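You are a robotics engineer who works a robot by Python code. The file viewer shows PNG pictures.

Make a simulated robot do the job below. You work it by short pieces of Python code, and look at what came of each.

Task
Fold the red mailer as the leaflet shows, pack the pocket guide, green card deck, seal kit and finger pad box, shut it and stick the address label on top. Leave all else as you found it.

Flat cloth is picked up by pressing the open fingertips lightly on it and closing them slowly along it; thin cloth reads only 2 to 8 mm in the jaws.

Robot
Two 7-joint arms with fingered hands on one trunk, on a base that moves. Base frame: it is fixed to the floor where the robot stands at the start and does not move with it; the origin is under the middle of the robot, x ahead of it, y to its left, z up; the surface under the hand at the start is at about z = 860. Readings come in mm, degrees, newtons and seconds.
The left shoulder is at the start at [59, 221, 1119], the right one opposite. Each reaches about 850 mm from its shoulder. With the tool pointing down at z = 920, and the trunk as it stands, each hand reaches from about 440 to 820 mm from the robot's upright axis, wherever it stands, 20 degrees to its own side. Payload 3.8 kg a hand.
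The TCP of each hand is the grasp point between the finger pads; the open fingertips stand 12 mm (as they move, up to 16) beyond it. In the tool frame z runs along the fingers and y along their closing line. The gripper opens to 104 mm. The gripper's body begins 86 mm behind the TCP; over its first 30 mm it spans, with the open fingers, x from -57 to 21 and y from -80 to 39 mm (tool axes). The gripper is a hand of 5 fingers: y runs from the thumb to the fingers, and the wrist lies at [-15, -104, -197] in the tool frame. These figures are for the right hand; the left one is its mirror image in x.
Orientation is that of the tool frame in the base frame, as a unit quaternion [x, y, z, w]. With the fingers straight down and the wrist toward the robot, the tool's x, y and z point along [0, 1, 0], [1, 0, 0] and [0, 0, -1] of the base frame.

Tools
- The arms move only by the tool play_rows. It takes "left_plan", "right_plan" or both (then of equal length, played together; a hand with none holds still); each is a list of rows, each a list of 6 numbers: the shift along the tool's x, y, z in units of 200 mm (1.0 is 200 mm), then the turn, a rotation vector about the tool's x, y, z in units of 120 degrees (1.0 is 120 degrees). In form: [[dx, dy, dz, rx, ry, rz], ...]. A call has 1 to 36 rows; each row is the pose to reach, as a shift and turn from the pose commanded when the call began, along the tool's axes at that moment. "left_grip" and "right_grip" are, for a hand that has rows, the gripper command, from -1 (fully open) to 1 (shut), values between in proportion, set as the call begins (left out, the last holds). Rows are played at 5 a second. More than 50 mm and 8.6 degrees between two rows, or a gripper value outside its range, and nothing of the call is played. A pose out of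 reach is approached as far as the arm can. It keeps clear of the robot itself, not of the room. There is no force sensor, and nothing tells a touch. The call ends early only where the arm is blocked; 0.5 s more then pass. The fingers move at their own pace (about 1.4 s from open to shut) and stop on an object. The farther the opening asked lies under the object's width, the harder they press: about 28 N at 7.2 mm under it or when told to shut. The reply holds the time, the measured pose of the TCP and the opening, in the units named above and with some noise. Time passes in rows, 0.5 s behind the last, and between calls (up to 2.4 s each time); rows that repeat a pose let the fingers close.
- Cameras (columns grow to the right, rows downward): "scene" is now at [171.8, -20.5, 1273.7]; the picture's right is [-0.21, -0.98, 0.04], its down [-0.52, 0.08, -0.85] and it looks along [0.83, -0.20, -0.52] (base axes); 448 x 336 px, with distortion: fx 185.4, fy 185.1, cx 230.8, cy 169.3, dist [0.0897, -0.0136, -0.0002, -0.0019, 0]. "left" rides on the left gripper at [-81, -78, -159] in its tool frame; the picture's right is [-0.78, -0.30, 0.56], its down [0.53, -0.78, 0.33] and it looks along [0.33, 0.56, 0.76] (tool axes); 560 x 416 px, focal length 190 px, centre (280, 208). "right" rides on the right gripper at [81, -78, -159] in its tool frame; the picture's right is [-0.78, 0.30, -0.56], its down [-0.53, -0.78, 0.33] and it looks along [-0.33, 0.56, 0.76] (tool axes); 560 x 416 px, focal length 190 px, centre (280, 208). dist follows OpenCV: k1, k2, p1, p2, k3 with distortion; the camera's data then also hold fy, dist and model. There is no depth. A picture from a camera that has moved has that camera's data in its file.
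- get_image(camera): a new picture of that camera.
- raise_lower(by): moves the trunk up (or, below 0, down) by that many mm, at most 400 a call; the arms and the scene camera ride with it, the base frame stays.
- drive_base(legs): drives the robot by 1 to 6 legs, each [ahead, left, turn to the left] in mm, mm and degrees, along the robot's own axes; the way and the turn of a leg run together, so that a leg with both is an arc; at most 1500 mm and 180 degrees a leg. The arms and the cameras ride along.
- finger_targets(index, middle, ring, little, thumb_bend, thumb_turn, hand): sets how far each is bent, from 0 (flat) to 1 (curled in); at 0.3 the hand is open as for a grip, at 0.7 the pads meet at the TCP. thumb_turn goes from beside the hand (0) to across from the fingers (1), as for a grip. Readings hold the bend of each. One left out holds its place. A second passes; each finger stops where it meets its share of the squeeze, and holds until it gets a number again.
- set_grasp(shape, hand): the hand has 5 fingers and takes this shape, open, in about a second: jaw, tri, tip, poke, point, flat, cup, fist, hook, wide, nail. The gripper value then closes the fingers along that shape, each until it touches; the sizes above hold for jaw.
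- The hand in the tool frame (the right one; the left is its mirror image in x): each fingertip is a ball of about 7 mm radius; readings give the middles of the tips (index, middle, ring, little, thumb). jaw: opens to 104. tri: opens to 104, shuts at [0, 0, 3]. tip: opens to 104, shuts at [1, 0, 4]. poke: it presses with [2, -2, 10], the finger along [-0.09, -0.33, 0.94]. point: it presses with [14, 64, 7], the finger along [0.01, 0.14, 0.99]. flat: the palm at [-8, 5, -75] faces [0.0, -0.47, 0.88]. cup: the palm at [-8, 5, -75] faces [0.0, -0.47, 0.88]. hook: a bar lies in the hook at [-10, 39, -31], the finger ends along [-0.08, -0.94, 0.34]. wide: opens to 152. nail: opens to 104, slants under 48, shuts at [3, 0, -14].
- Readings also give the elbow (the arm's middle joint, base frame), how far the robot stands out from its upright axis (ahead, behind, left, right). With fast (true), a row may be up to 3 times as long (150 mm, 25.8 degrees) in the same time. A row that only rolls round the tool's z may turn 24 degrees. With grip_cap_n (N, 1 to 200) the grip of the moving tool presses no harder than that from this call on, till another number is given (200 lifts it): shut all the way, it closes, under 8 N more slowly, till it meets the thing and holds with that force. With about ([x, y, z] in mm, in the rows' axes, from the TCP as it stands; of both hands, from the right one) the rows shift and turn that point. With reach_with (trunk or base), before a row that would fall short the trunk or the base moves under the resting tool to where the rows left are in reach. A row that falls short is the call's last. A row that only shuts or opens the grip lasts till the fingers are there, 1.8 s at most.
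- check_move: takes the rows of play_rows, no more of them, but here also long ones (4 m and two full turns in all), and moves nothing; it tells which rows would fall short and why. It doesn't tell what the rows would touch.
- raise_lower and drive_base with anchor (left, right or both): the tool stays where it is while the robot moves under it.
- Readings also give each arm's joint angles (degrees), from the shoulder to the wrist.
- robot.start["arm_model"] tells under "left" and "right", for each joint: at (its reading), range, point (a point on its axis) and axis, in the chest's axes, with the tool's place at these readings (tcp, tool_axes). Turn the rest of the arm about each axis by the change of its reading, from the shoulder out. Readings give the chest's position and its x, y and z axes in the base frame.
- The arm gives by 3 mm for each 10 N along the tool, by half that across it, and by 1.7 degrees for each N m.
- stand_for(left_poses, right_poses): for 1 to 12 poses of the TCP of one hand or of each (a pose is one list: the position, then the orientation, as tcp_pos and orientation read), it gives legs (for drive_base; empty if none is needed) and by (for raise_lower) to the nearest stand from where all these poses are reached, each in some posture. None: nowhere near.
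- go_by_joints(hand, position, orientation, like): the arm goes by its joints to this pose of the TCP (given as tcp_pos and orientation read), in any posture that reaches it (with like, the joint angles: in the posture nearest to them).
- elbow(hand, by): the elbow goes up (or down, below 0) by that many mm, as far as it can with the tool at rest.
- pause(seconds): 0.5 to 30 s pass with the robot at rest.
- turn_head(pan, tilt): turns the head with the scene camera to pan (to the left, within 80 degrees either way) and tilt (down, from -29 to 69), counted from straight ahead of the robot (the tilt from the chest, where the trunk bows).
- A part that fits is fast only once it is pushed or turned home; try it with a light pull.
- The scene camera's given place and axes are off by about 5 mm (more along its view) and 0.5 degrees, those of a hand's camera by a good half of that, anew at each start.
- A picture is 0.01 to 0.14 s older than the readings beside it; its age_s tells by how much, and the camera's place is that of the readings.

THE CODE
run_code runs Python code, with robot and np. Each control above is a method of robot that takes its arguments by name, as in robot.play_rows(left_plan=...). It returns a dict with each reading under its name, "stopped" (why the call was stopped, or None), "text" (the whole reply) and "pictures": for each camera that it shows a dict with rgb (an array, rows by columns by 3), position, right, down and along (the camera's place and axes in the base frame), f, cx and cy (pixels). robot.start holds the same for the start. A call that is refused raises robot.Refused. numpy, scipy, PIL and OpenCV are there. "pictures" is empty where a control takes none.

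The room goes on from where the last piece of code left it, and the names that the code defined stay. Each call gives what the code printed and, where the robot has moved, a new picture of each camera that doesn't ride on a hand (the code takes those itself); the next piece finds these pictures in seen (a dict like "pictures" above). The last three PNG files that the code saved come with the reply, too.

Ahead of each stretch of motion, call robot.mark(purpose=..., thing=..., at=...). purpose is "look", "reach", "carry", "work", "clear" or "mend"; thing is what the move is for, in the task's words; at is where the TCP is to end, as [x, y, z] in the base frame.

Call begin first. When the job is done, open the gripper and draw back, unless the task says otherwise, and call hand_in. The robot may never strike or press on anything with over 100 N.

Request:
begin()

```text
The code runs in /workdir/runs/start0.
t: 0.0
left_tcp_pos: [540.2, -7.2, 1146.0]
left_orientation: [0.707, 0.708, 0.0, 0.0]
left_grip_width: 103.8
left_shape: jaw
left_bend: [0.3, 0.3, 0.3, 0.3, 0.3, 0.97]
left_fingertips: [[-6.4, 58.2, 2.1], [11.5, 59.0, 3.3], [28.4, 59.9, -0.1], [42.9, 56.7, -19.6], [-0.5, -58.9, 1.5]]
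left_joint angles: [97.9, 8.5, -48.3, 88.0, 45.2, -115.2, 54.0]
left_elbow: [350.9, 242.2, 1130.0]
right_tcp_pos: [414.9, -373.9, 1080.8]
right_orientation: [0.707, 0.707, -0.001, 0.0]
right_grip_width: 103.7
right_shape: jaw
right_bend: [0.3, 0.3, 0.3, 0.3, 0.3, 0.97]
right_fingertips: [[6.2, 58.2, 3.1], [-10.6, 59.2, 4.0], [-27.7, 59.2, 0.0], [-42.4, 56.2, -18.8], [0.2, -58.7, 2.4]]
right_joint angles: [52.9, 115.0, -22.3, 125.0, 103.1, -63.8, 25.7]
right_elbow: [2.0, -487.8, 1221.3]
trunk travel left (down, up): [-200.0, 256.0]
robot x, y, heading: [-0.5, 1.7, 0.0]
stands out: [617.0, 316.0, 315.0, 566.0]
chest position: [20.7, 0.7, 1126.0]
chest axes: [[0.9851, 0.0, -0.1721], [0.0, 1.0, 0.0001], [0.1721, -0.0001, 0.9851]]
head pan, tilt: [-12.3, 21.7]
at 0 s; pictures: scene
```

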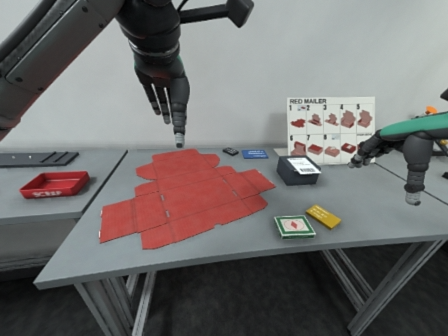

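```python
from PIL import Image
import cv2, json
print(robot.start.keys())
def save(p,name,scale=2):
    im=Image.fromarray(p['rgb']); im=im.resize((im.width*scale,im.height*scale),Image.LANCZOS); im.save(name)
P={}
for c in ['scene','left','right']:
    r=robot.get_image(camera=c)
    p=r['pictures'][c]; P[c]=p
    print(c,{k:v for k,v in p.items() if k!='rgb'})
    save(p,c+'.png',3 if c=='scene' else 2)
print(r['text'])
print(robot.start['arm_model'])
```

```text
dict_keys(['stopped', 'text', 't', 'left_tcp_pos', 'left_orientation', 'left_grip_width', 'left_shape', 'left_bend', 'left_fingertips', 'left_joint angles', 'left_elbow', 'right_tcp_pos', 'right_orientation', 'right_grip_width', 'right_shape', 'right_bend', 'right_fingertips', 'right_joint angles', 'right_elbow', 'trunk travel left (down, up)', 'robot x, y, heading', 'stands out', 'chest position', 'chest axes', 'head pan, tilt', 'pictures', 'arm_model'])
scene {'position': array([ 171.8,  -20.5, 1273.7]), 'right': array([-0.2091, -0.9772,  0.0364]), 'down': array([-0.5161,  0.0786, -0.8529]), 'along': array([ 0.8306, -0.1972, -0.5208]), 'f': 185.4, 'cx': 230.8, 'cy': 169.3, 'fy': 185.1, 'dist': array([ 0.0897, -0.0136, -0.0002, -0.0019,  0.    ]), 'model': 'radial', 'age_s': 0.03}
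left {'position': array([ 462.6,  -87.7, 1305.6]), 'right': array([-0.2966, -0.7757, -0.5571]), 'down': array([-0.7775,  0.5348, -0.3308]), 'along': array([ 0.5546,  0.3351, -0.7617]), 'f': 189.6, 'cx': 280.0, 'cy': 208.0, 'age_s': 0.034}
right {'position': array([ 336.4, -292.9, 1239.9]), 'right': array([ 0.2955, -0.7762,  0.557 ]), 'down': array([-0.7765, -0.5347, -0.3333]), 'along': array([ 0.5565, -0.334 , -0.7607]), 'f': 189.6, 'cx': 280.0, 'cy': 208.0, 'age_s': 0.028}
taken
{'left': {'at': [97.86, 8.54, -48.3, 87.99, 45.18, -115.17, 54.05], 'range': [[-66.0, 170.0], [-23.0, 147.0], [-147.0, 147.0], [2.0, 144.0], [-164.0, 164.0], [-115.0, 115.0], [-172.0, 172.0]], 'point': [[39.7, 152.2, 0.2], [39.7, 221.2, 0.2], [125.5, 234.2, 12.1], [326.3, 242.8, 59.7], [360.8, 171.0, 134.2], [372.7, 7.6, 285.5], [412.8, 7.7, 248.0]], 'axis': [[0.0, -1.0, 0.0001], [-0.1369, 0.0001, 0.9906], [-0.9796, -0.1485, -0.1354], [0.2001, -0.658, -0.726], [-0.0531, 0.7326, -0.6786], [-0.553, -0.5875, -0.5909], [-0.73, -0.0003, 0.6835]], 'slides': [False, False, False, False, False, False, False], 'tcp': [509.4, -7.3, 109.2], 'tool_axes': [[-0.0006, 1.0, -0.0001], [0.9852, 0.0006, 0.1717], [0.1717, 0.0, -0.9852]]}, 'right': {'at': [52.9, 114.96, -22.32, 124.95, 103.08, -63.79, 25.67], 'range': [[-66.0, 170.0], [-23.0, 147.0], [-147.0, 147.0], [2.0, 144.0], [-164.0, 164.0], [-115.0, 115.0], [-172.0, 172.0]], 'point': [[39.7, -152.0, 0.2], [39.7, -221.0, 0.2], [10.2, -300.4, 22.5], [-34.0, -490.5, 90.3], [63.8, -474.4, 135.7], [259.0, -387.9, 200.2], [299.2, -387.9, 162.6]], 'axis': [[0.0, -1.0, 0.0001], [-0.603, -0.0001, -0.7977], [-0.3366, -0.9066, 0.2545], [-0.4401, 0.3904, 0.8087], [0.8752, 0.3881, 0.2889], [0.2954, -0.9016, 0.3161], [0.7303, -0.0002, -0.6831]], 'slides': [False, False, False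, False, False, False, False], 'tcp': [395.9, -372.9, 23.9], 'tool_axes': [[0.0005, 1.0, 0.0003], [0.9851, -0.0006, 0.1721], [0.1721, 0.0002, -0.9851]]}}
at 0 s; pictures: scene.png, left.png, right.png
```

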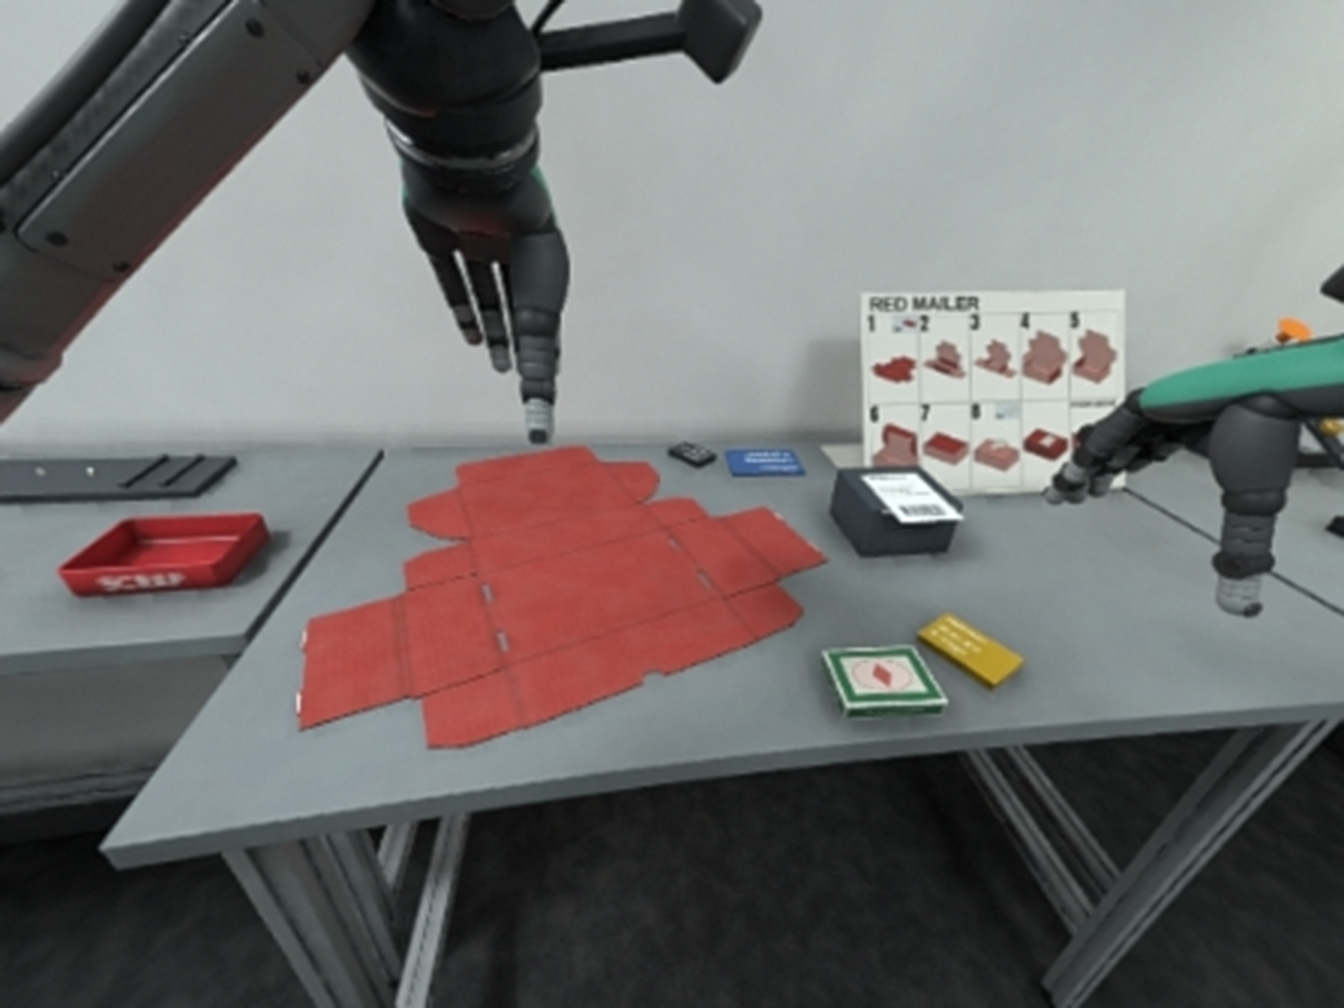

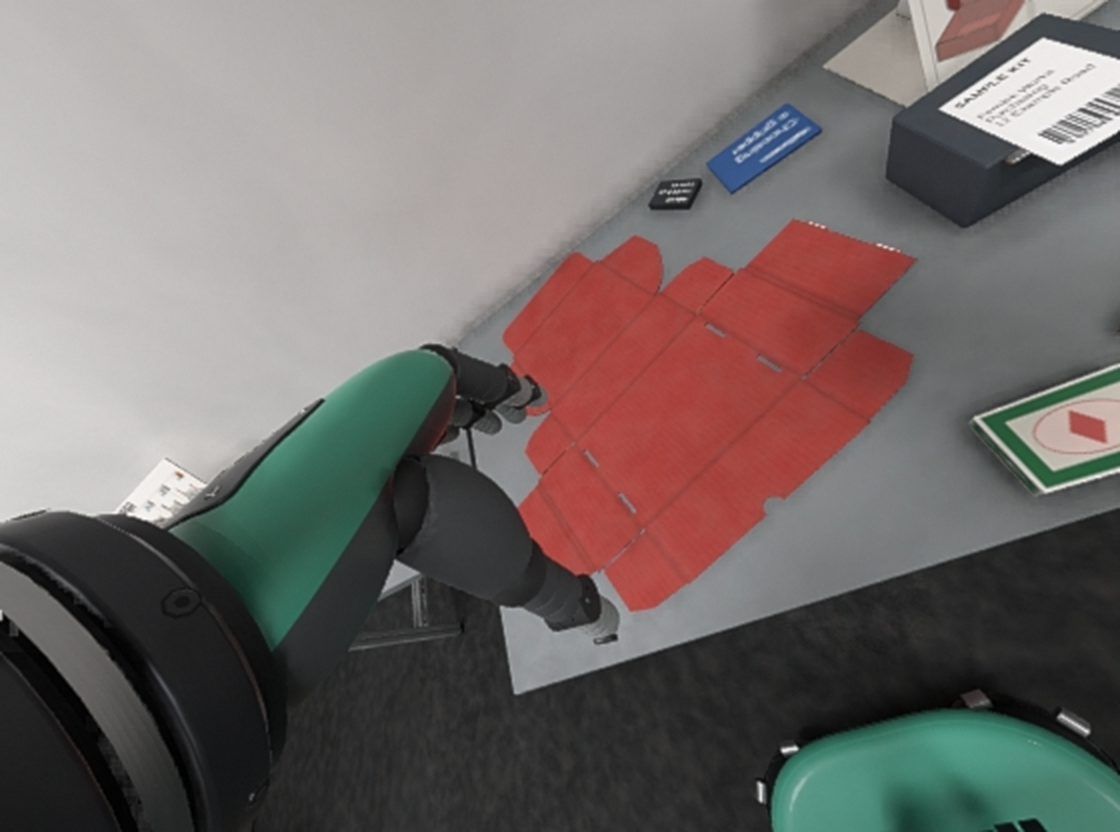

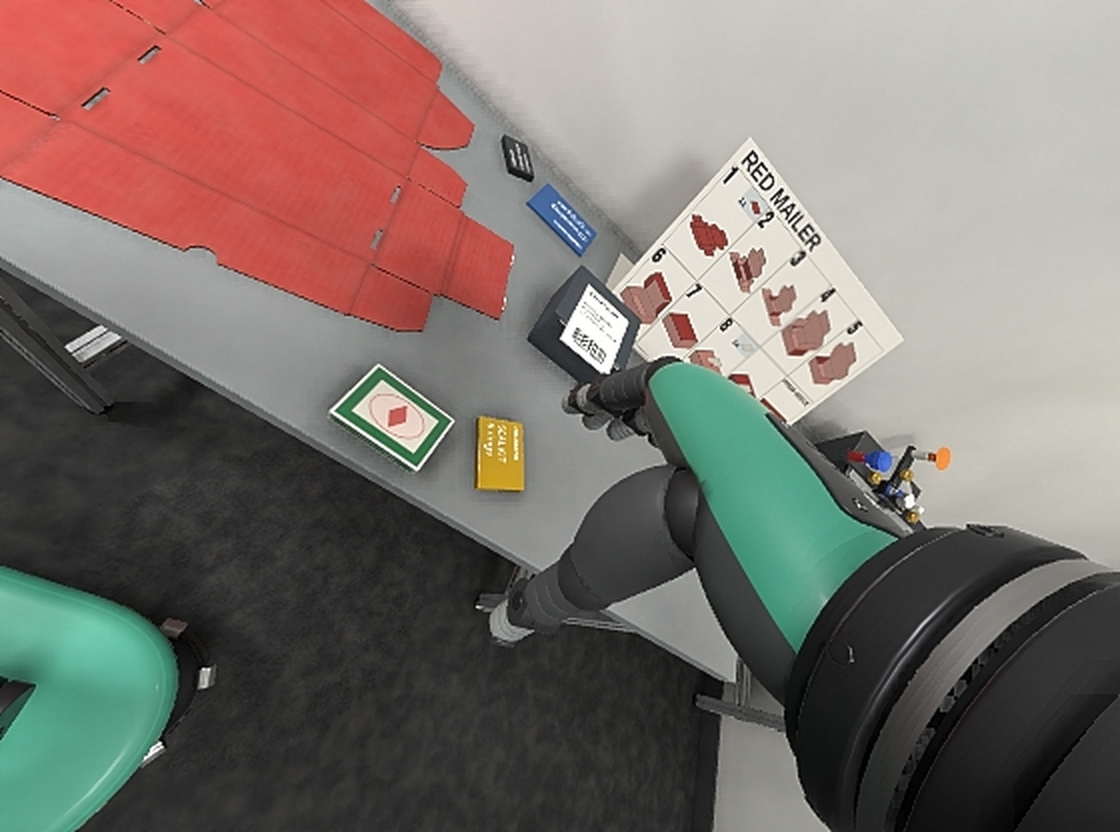

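```python
from scipy.spatial.transform import Rotation as R
def proj(p,X):
    X=np.asarray(X,float); d=X-p['position']
    x=d@p['right']; y=d@p['down']; z=d@p['along']
    z=np.where(z<1e-3,1e-3,z)
    x=x/z;y=y/z
    if 'dist' in p:
        k1,k2,p1,p2,k3=p['dist']; r2=x*x+y*y
        rr=1+k1*r2+k2*r2*r2+k3*r2**3
        x,y=x*rr+2*p1*x*y+p2*(r2+2*x*x), y*rr+p1*(r2+2*y*y)+2*p2*x*y
    return np.stack([p['cx']+p['f']*x,p['cy']+p.get('fy',p['f'])*y],-1)
def ray(p,u,v):
    if 'dist' in p:
        K=np.array([[p['f'],0,p['cx']],[0,p['fy'],p['cy']],[0,0,1]])
        x,y=cv2.undistortPointsIter(np.array([[[u,v]]],float),K,np.array(p['dist'],float),None,None,(3,100,1e-9))[0,0]
    else:
        x=(u-p['cx'])/p['f']; y=(v-p['cy'])/p['f']
    d=x*p['right']+y*p['down']+p['along']; return d/np.linalg.norm(d)
def onz(p,u,v,z=860):
    d=ray(p,u,v); return p['position']+d*(z-p['position'][2])/d[2]
def tri(obs):
    A=np.zeros((3,3));b=np.zeros(3)
    for p,u,v in obs:
        d=ray(p,u,v);M=np.eye(3)-np.outer(d,d);A+=M;b+=M@p['position']
    X=np.linalg.solve(A,b)
    return X,[np.round(proj(p,X)-[u,v],1) for p,u,v in obs]
def avg(cam,n=8):
    ps=[robot.get_image(camera=cam)['pictures'][cam] for i in range(n)]
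    p=dict(ps[-1]); p['rgb']=np.clip(np.mean([q['rgb'].astype(float) for q in ps],0)+.5,0,255).astype(np.uint8); return p
def planeimg(p,O,U,V,w,h):
    jj,ii=np.meshgrid(np.arange(w),np.arange(h))
    X=O+jj[...,None]*U+ii[...,None]*V
    uv=proj(p,X).astype(np.float32)
    return cv2.remap(p['rgb'],uv[...,0],uv[...,1],cv2.INTER_CUBIC)
def top(p,x0,x1,y0,y1,z=860,s=1.5,grid=50):
    w=int((y1-y0)*s);h=int((x1-x0)*s)
    im=planeimg(p,np.array([x1,y1,z],float),np.array([0,-1/s,0]),np.array([-1/s,0,0]),w,h).copy()
    if grid:
        ov=im.copy()
        for x in range(int(np.ceil(x0/grid))*grid,int(x1)+1,grid):
            i=int(round((x1-x)*s)); cv2.line(ov,(0,i),(w,i),(255,255,0),1)
        for y in range(int(np.ceil(y0/grid))*grid,int(y1)+1,grid):
            j=int(round((y1-y)*s)); cv2.line(ov,(j,0),(j,h),(255,255,0),1)
        im=cv2.addWeighted(ov,.3,im,.7,0)
        for x in range(int(np.ceil(x0/grid))*grid,int(x1)+1,grid):
            cv2.putText(im,str(x),(2,int((x1-x)*s)-2),0,.4,(255,255,0),1)
        for y in range(int(np.ceil(y0/grid))*grid,int(y1)+1,grid):
            cv2.putText(im,str(y),(int((y1-y)*s)+2,12),0,.4,(255,255,0),1)
    return im
def sv(a,n): Image.fromarray(a).save(n)
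def crop(p,u0,v0,u1,v1,s=6):
    return cv2.resize(p['rgb'][v0:v1,u0:u1],None,fx=s,fy=s,interpolation=cv2.INTER_CUBIC)
for c in P: P[c]=avg(c,10)
P0=dict(P)
sv(top(P['scene'],350,1100,-600,400,s=1.3),'a.png')
sv(top(P['right'],350,1100,-600,400,s=1.3),'b.png')
sv(crop(P['right'],300,60,460,220,7),'c.png')
```

```text
at 0 s; pictures: a.png, b.png, c.png
```

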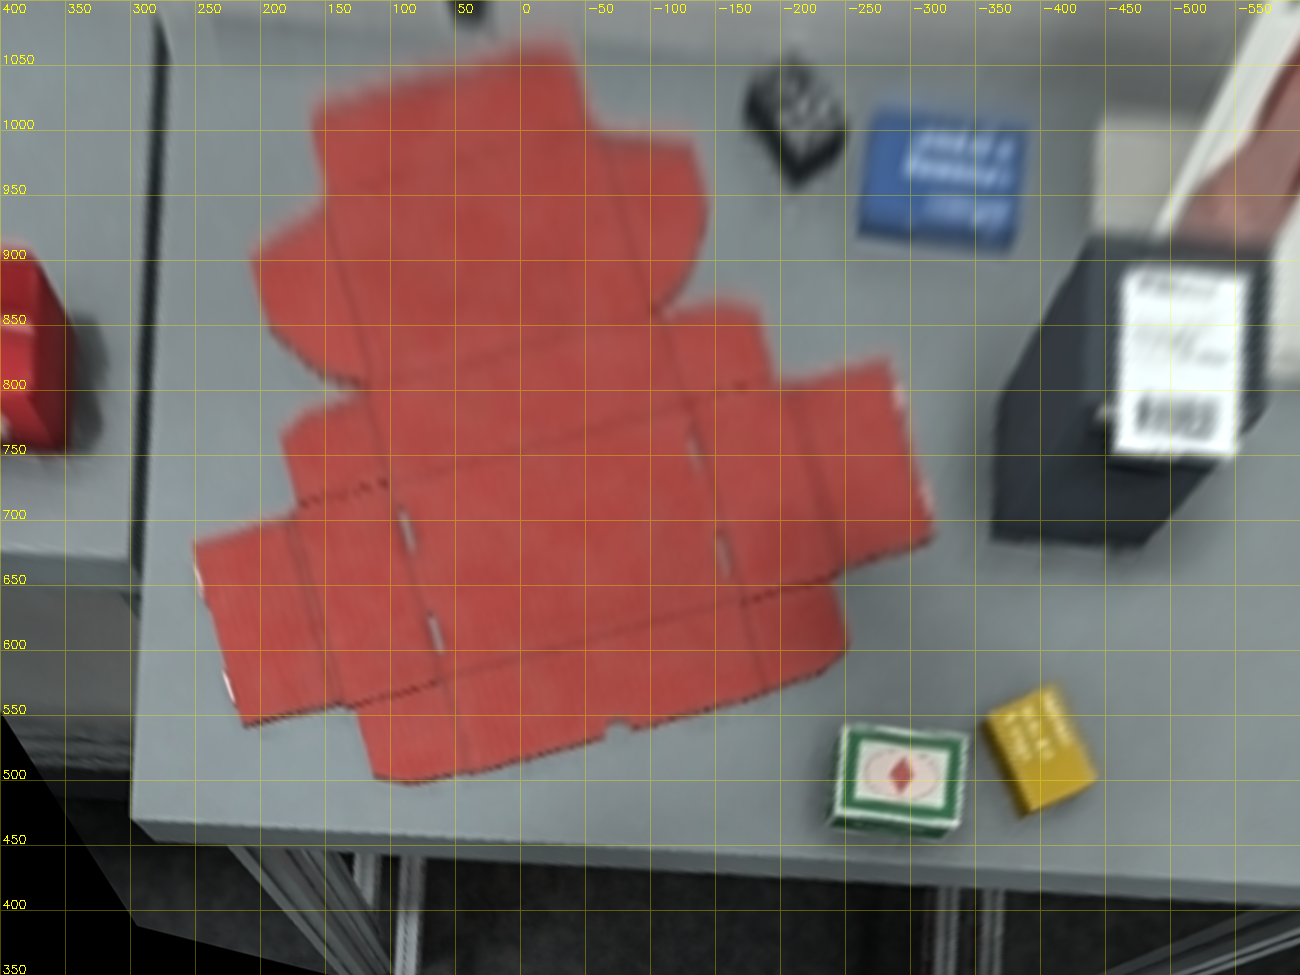

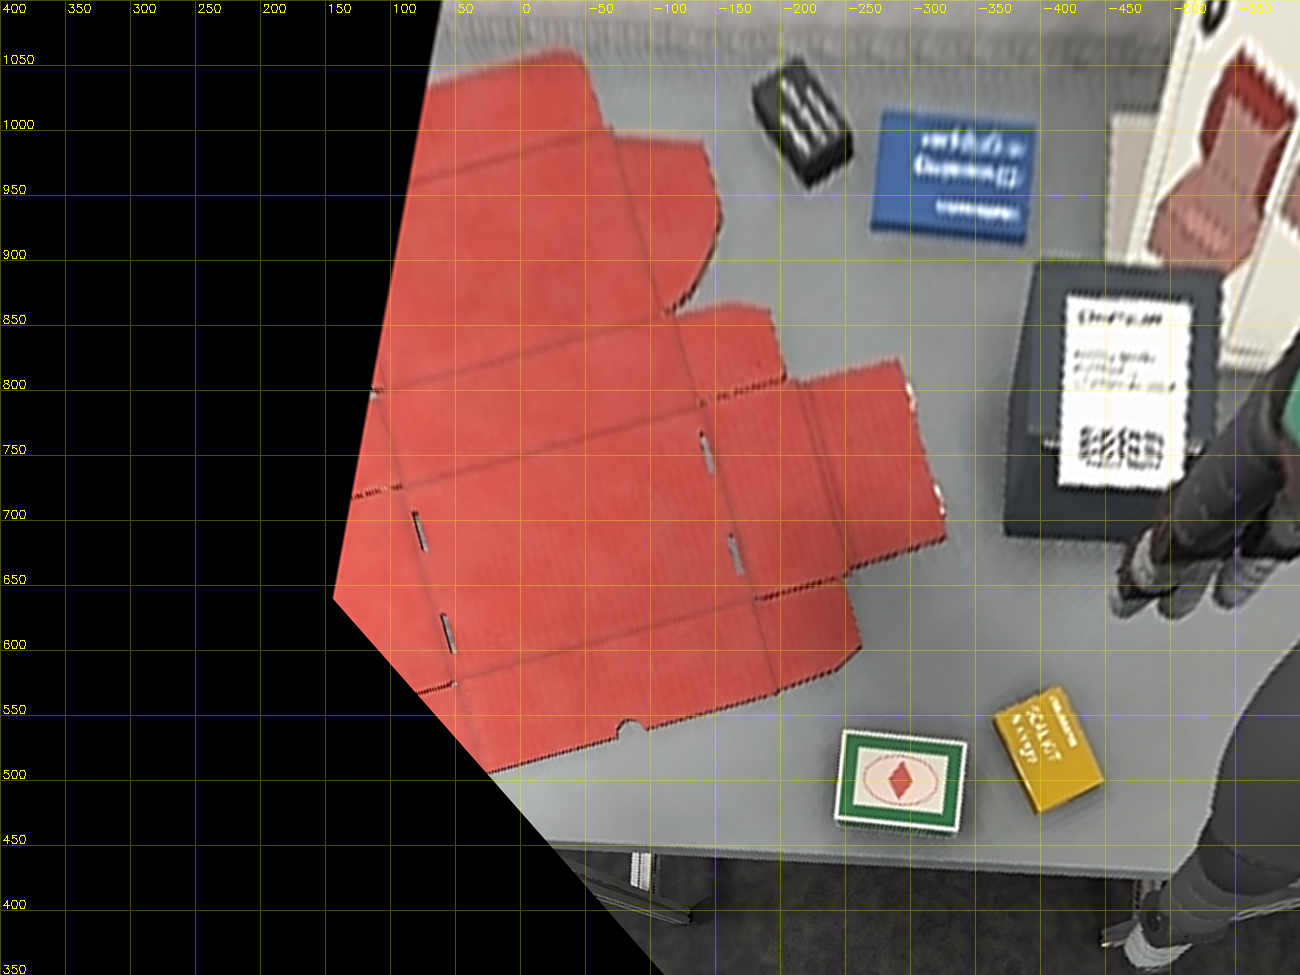

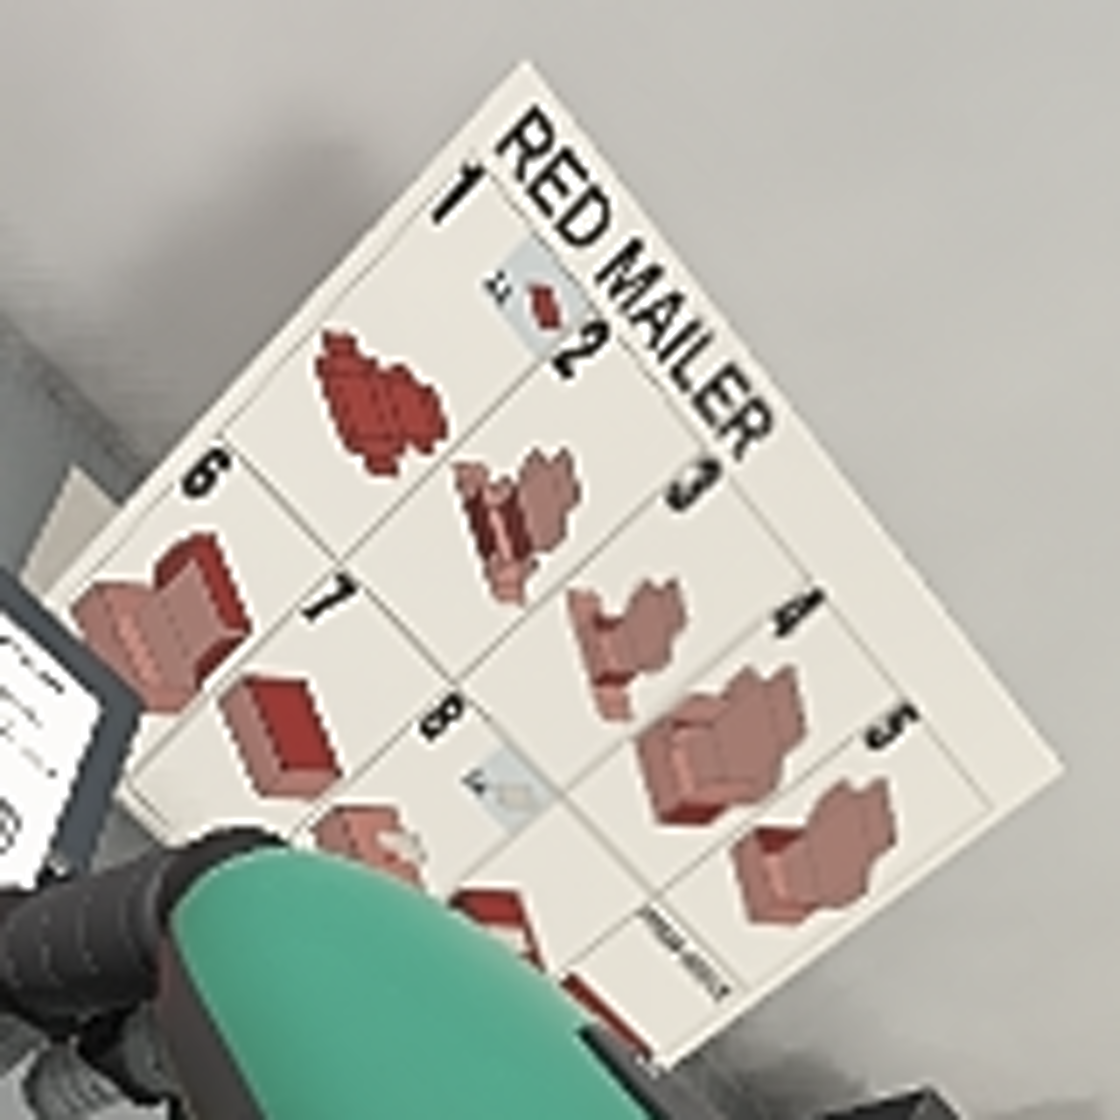

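```python
TL,e=tri([(P['scene'],863/3,292/3),(P['right'],375,68.5)]);print(TL,e)
TR,e=tri([(P['scene'],1125/3,290/3),(P['right'],452,170)]);print(TR,e)
BR,e=tri([(P['scene'],1125/3,488/3),(P['right'],394.5,213)]);print(BR,e)
U=(TR-TL);V=BR-TR
print(np.linalg.norm(U),np.linalg.norm(V))
for c,n in (('scene','a.png'),('right','b.png'),('left','c.png')):
    sv(planeimg(P[c],TL-.03*U-.03*V,U/1200,V/850,1280,920),n)
```

```text
[ 985.53554271 -460.56569981 1118.79258277] [array([ 0. , -0.2]), array([-0.3,  0.3])]
[ 978.69177324 -903.08422528 1113.22374115] [array([ 0.3, -0.7]), array([-1.1,  0.4])]
[ 580.72110218 -570.0143754  1045.86541993] [array([  7.5, -13.9]), array([-24.2,   6.7])]
442.606478215794 523.3099687123439
at 0 s; pictures: a.png, b.png, c.png
```

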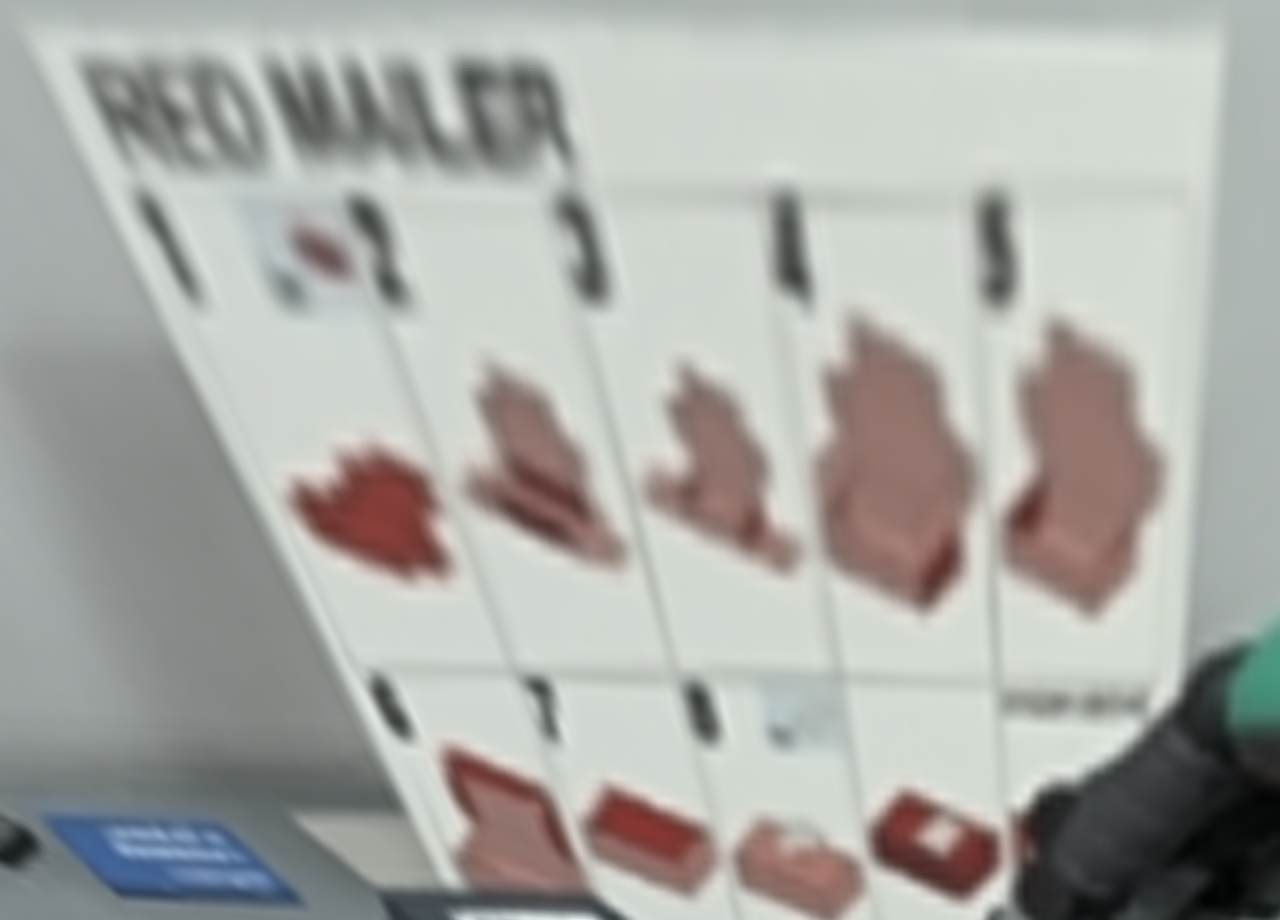

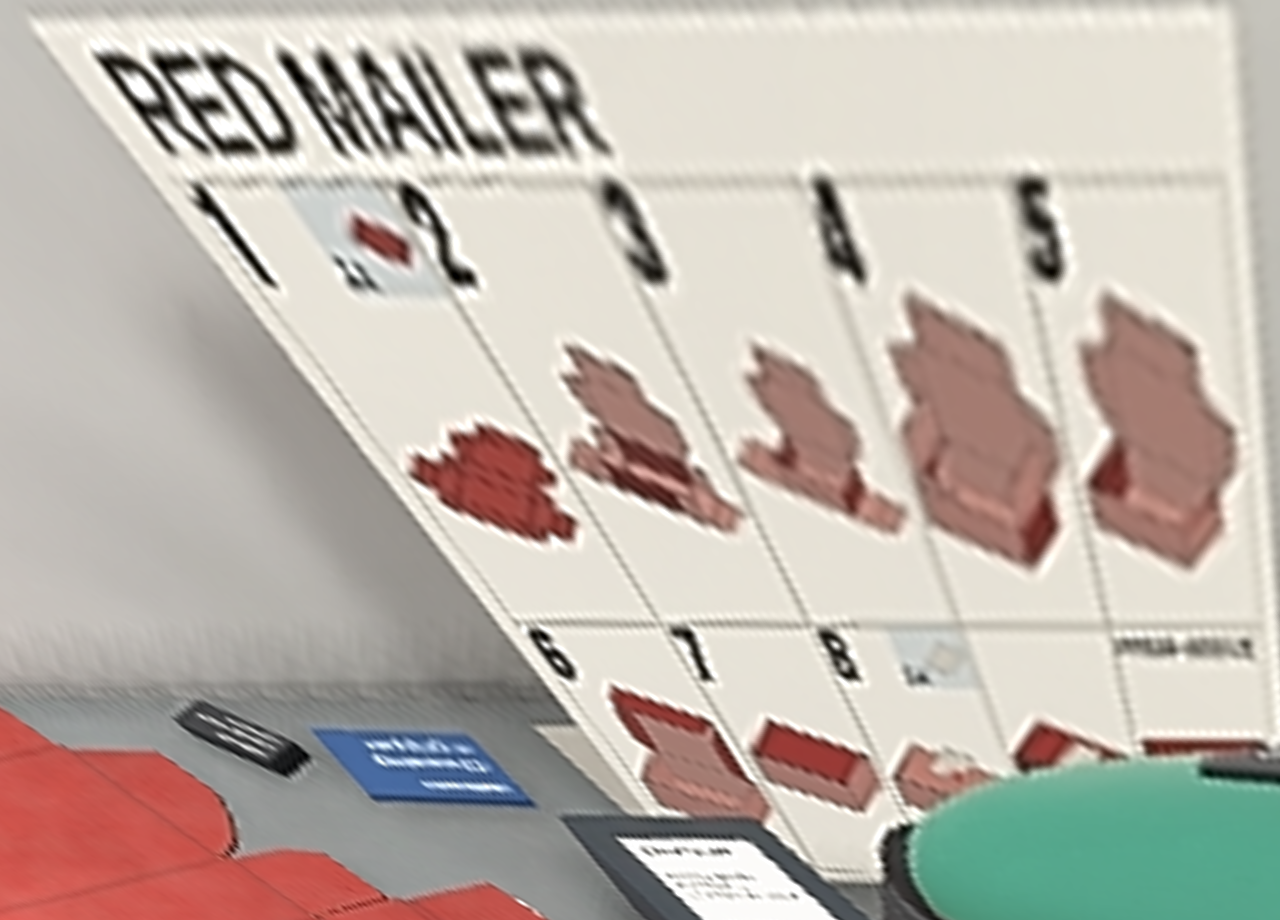

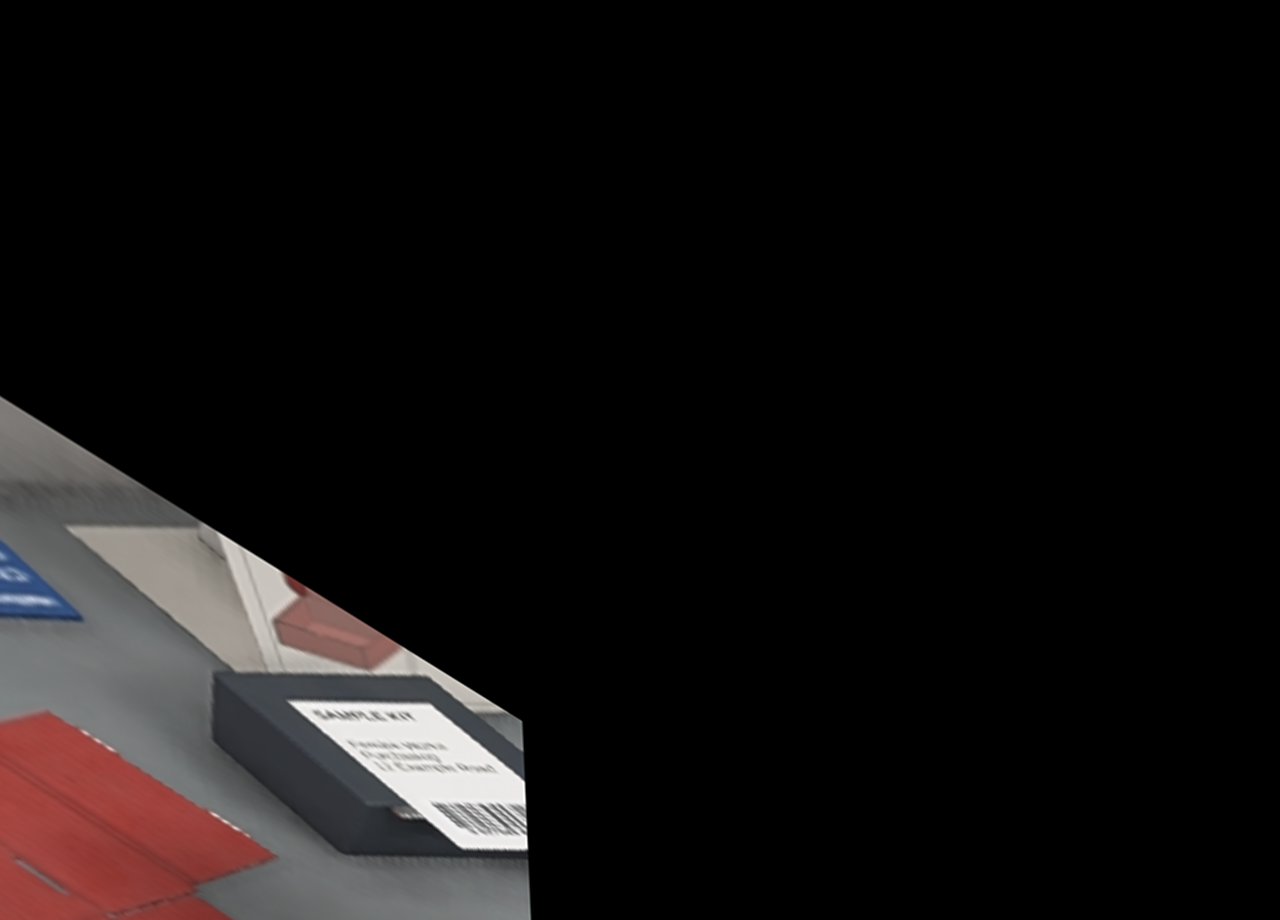

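```python
class Fr:
    def __init__(s,x,y,deg,z=860):
        s.o=np.array([x,y,z],float); s.deg=deg; s.R=R.from_euler('z',deg,degrees=True).as_matrix()
    def w(s,X): return s.o+np.asarray(X,float)@s.R.T
    def l(s,X): return (np.asarray(X,float)-s.o)@s.R
    def d(s,v): return np.asarray(v,float)@s.R.T
def topf(p,F,x0,x1,y0,y1,z=0,s=2,grid=50,al=.3):
    w=int((y1-y0)*s);h=int((x1-x0)*s)
    im=planeimg(p,F.w([x1,y1,z]),F.d([0,-1/s,0]),F.d([-1/s,0,0]),w,h).copy()
    if grid:
        ov=im.copy()
        xs=range(int(np.ceil(x0/grid))*grid,int(x1)+1,grid); ys=range(int(np.ceil(y0/grid))*grid,int(y1)+1,grid)
        for x in xs: i=int(round((x1-x)*s)); cv2.line(ov,(0,i),(w,i),(255,255,0),1)
        for y in ys: j=int(round((y1-y)*s)); cv2.line(ov,(j,0),(j,h),(255,255,0),1)
        im=cv2.addWeighted(ov,al,im,1-al,0)
        for x in xs: cv2.putText(im,str(x),(2,int((x1-x)*s)-2),0,.4,(255,255,0),1)
        for y in ys: cv2.putText(im,str(y),(int((y1-y)*s)+2,12),0,.4,(255,255,0),1)
    return im
B=Fr(682,-43,15)
for c,n in (('scene','a.png'),('right','b.png'),('left','c.png')):
    sv(topf(P[c],B,-200,400,-320,320,z=2,s=2),n)
```

```text
at 0 s; pictures: a.png, b.png, c.png
```

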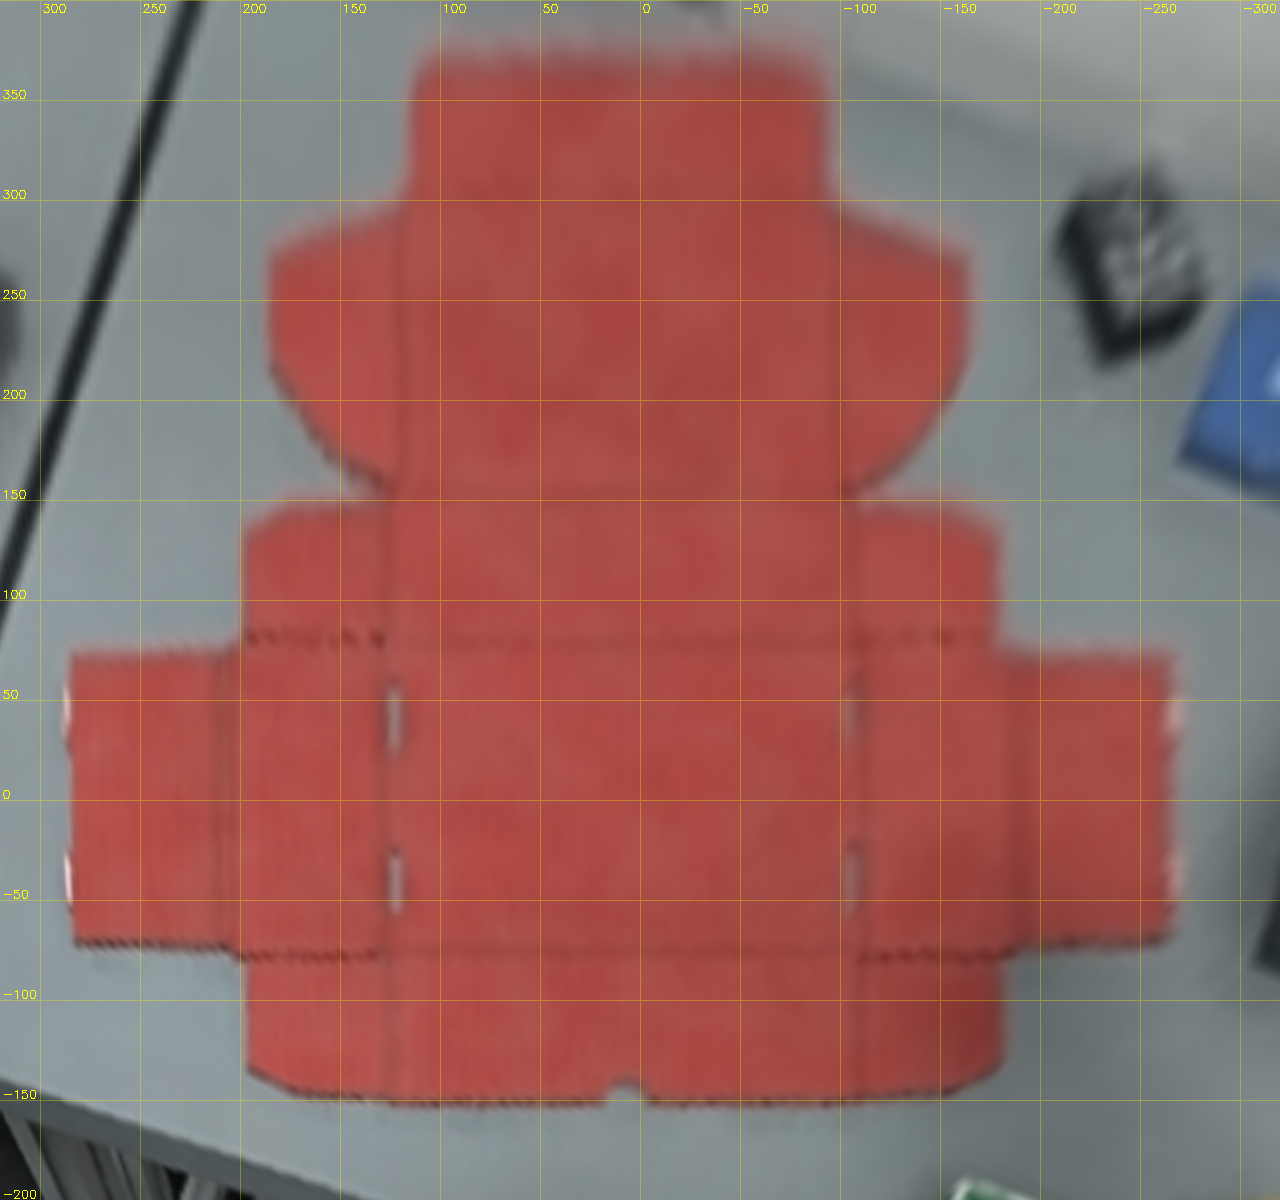

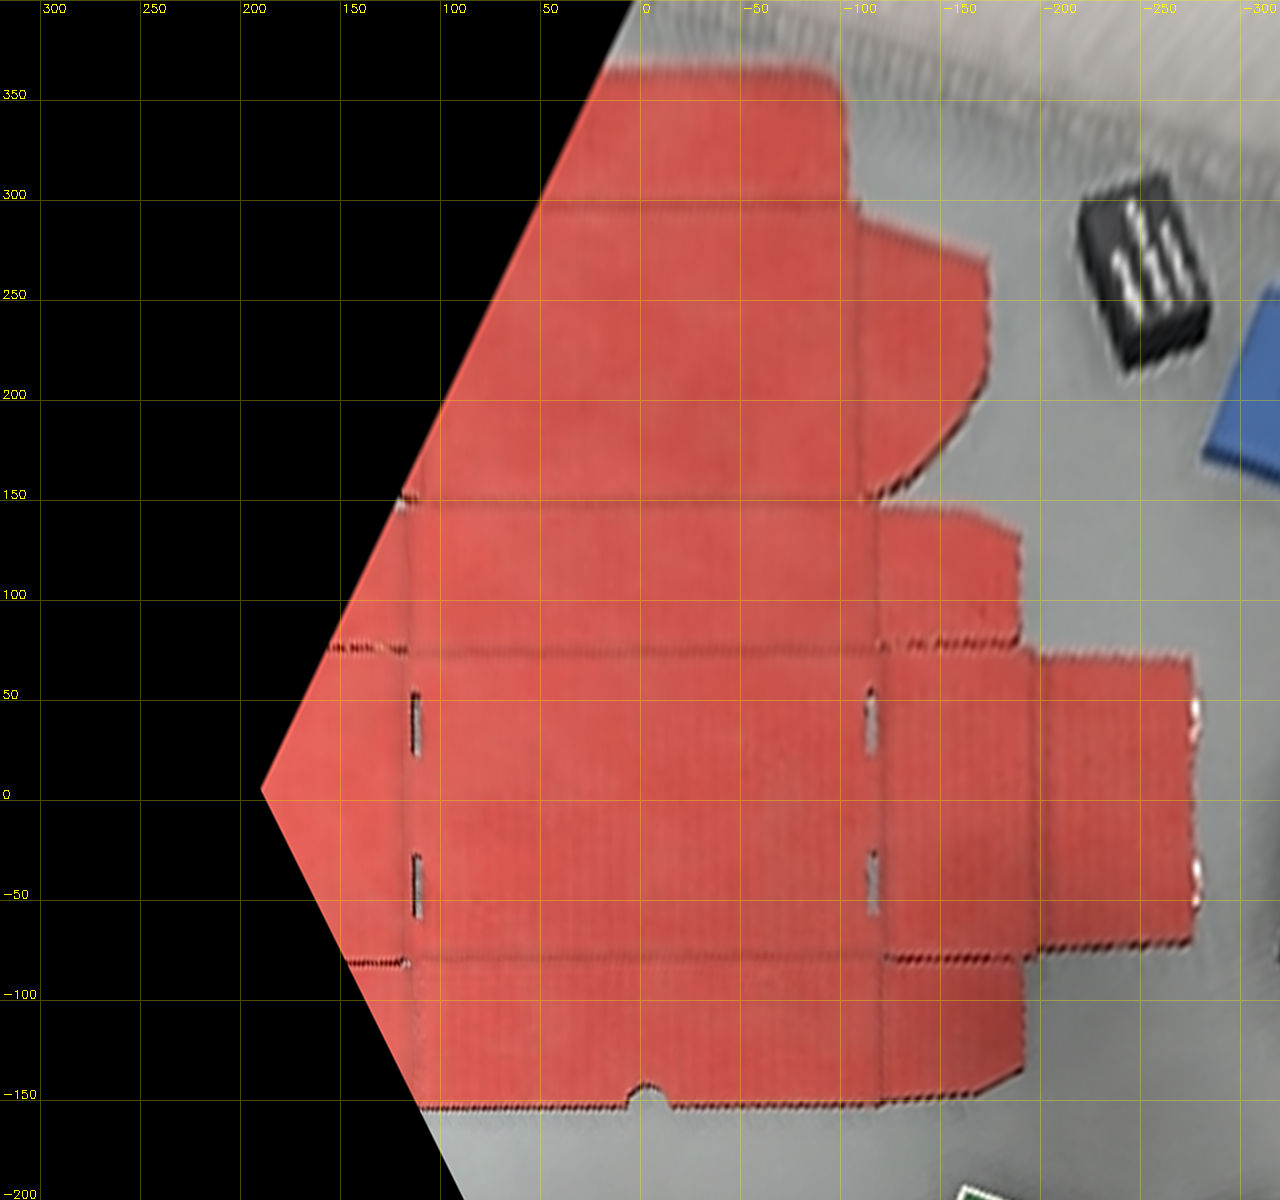

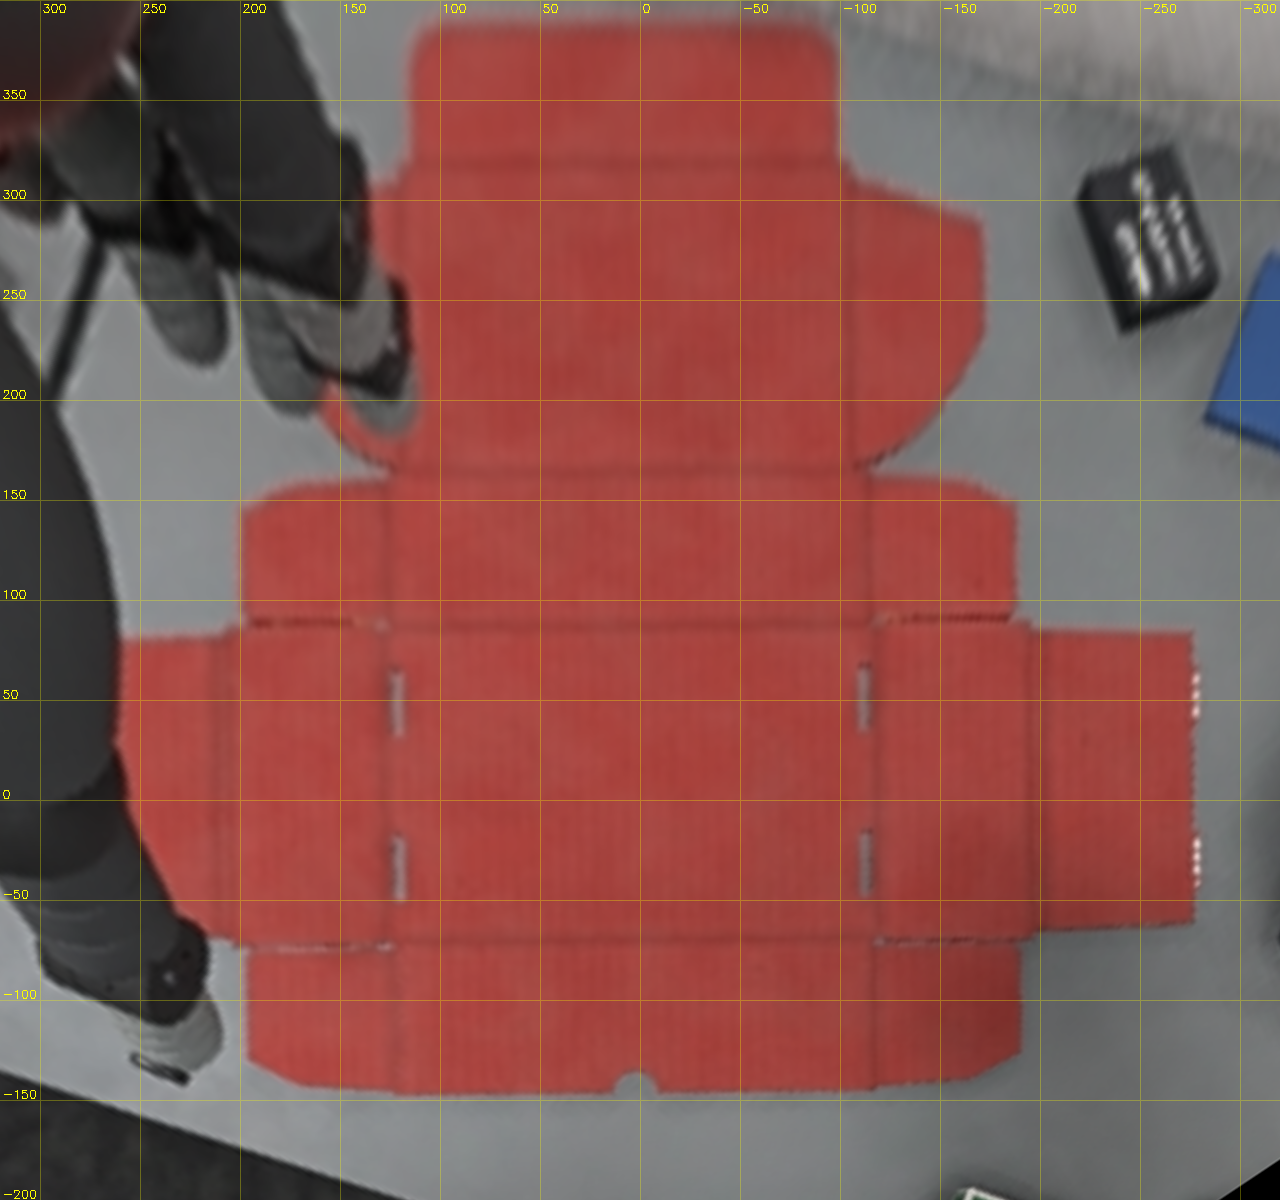

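```python
np.set_printoptions(precision=1,suppress=True,linewidth=160)
print('right leg foot',onz(P['scene'],1062/3,1000/3,0), 'right rear', onz(P['scene'],985/3,760/3,0))
print('left beam',onz(P['scene'],420/3,1000/3,100),onz(P['scene'],455/3,820/3,100))
print('leg in right cam',onz(P['right'],52,205,0))
for uv in [(207/2,677/2),(175/2,628/2),(152/2,752/2)]: print('base pts',[onz(P['right'],*uv,z) for z in (100,250)])
for uv in [(975/2,700/2),(1072/2,720/2),(790/2,750/2),(762/2,792/2)]: print('base pts L',[onz(P['left'],*uv,z) for z in (100,250)])
print(tri([(P['right'],207/2,677/2),(P['left'],1072/2,720/2)]))
print(tri([(P['right'],175/2,628/2),(P['left'],975/2,700/2)]))
S=robot.start
def tipsw(r,h):
    Rm=R.from_quat(r[h+'_orientation']).as_matrix()
    return np.array(r[h+'_tcp_pos'])+np.array(r[h+'_fingertips'])@Rm.T
def cropm(p,u0,v0,u1,v1,s,pts=(),rad=None):
    im=crop(p,u0,v0,u1,v1,s).copy()
    for X in pts:
        u,v=proj(p,X); c=(int((u-u0+.5)*s),int((v-v0+.5)*s))
        cv2.circle(im,c,2,(255,255,0),-1)
        if rad: cv2.circle(im,c,int(s*p['f']*rad/((X-p['position'])@p['along'])),(255,255,0),1)
    return im
sv(cropm(P['left'],190,160,340,340,6,tipsw(S,'left'),7),'a.png')
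sv(cropm(P['right'],220,160,370,340,6,tipsw(S,'right'),7),'b.png')
sv(np.hstack([cropm(P['scene'],120,50,210,210,6,tipsw(S,'left'),7),cropm(P['scene'],335,50,448,210,6,tipsw(S,'right'),7)]),'c.png')
```

```text
right leg foot [ 465.2 -802.9    0. ] right rear [ 895.6 -979.8    0. ]
left beam [642.5 275.2 100. ] [922.1 268.7 100. ]
leg in right cam [522.1 235.9   0. ]
base pts [array([ 145.2, -277.4,  100. ]), array([ 170.4, -279.4,  250. ])]
base pts [array([ 202.5, -176. ,  100. ]), array([ 220.1, -191.4,  250. ])]
base pts [array([  26.9, -274.1,  100. ]), array([  67.6, -276.5,  250. ])]
base pts L [array([ 200.3, -172.1,  100. ]), array([ 232.9, -161.6,  250. ])]
base pts L [array([ 144.7, -279.8,  100. ]), array([ 184.2, -255.9,  250. ])]
base pts L [array([193.8, 203.2, 100. ]), array([227.2, 167. , 250. ])]
base pts L [array([137.1, 305.5, 100. ]), array([177.6, 256.6, 250. ])]
(array([ 147.6, -277.7,  112.2]), [array([ 0.1, -0.1]), array([0.1, 0.1])])
(array([ 199.5, -173.8,   88.4]), [array([-0.7,  0.4]), array([-0.1, -0.6])])
at 0 s; pictures: a.png, b.png, c.png
```

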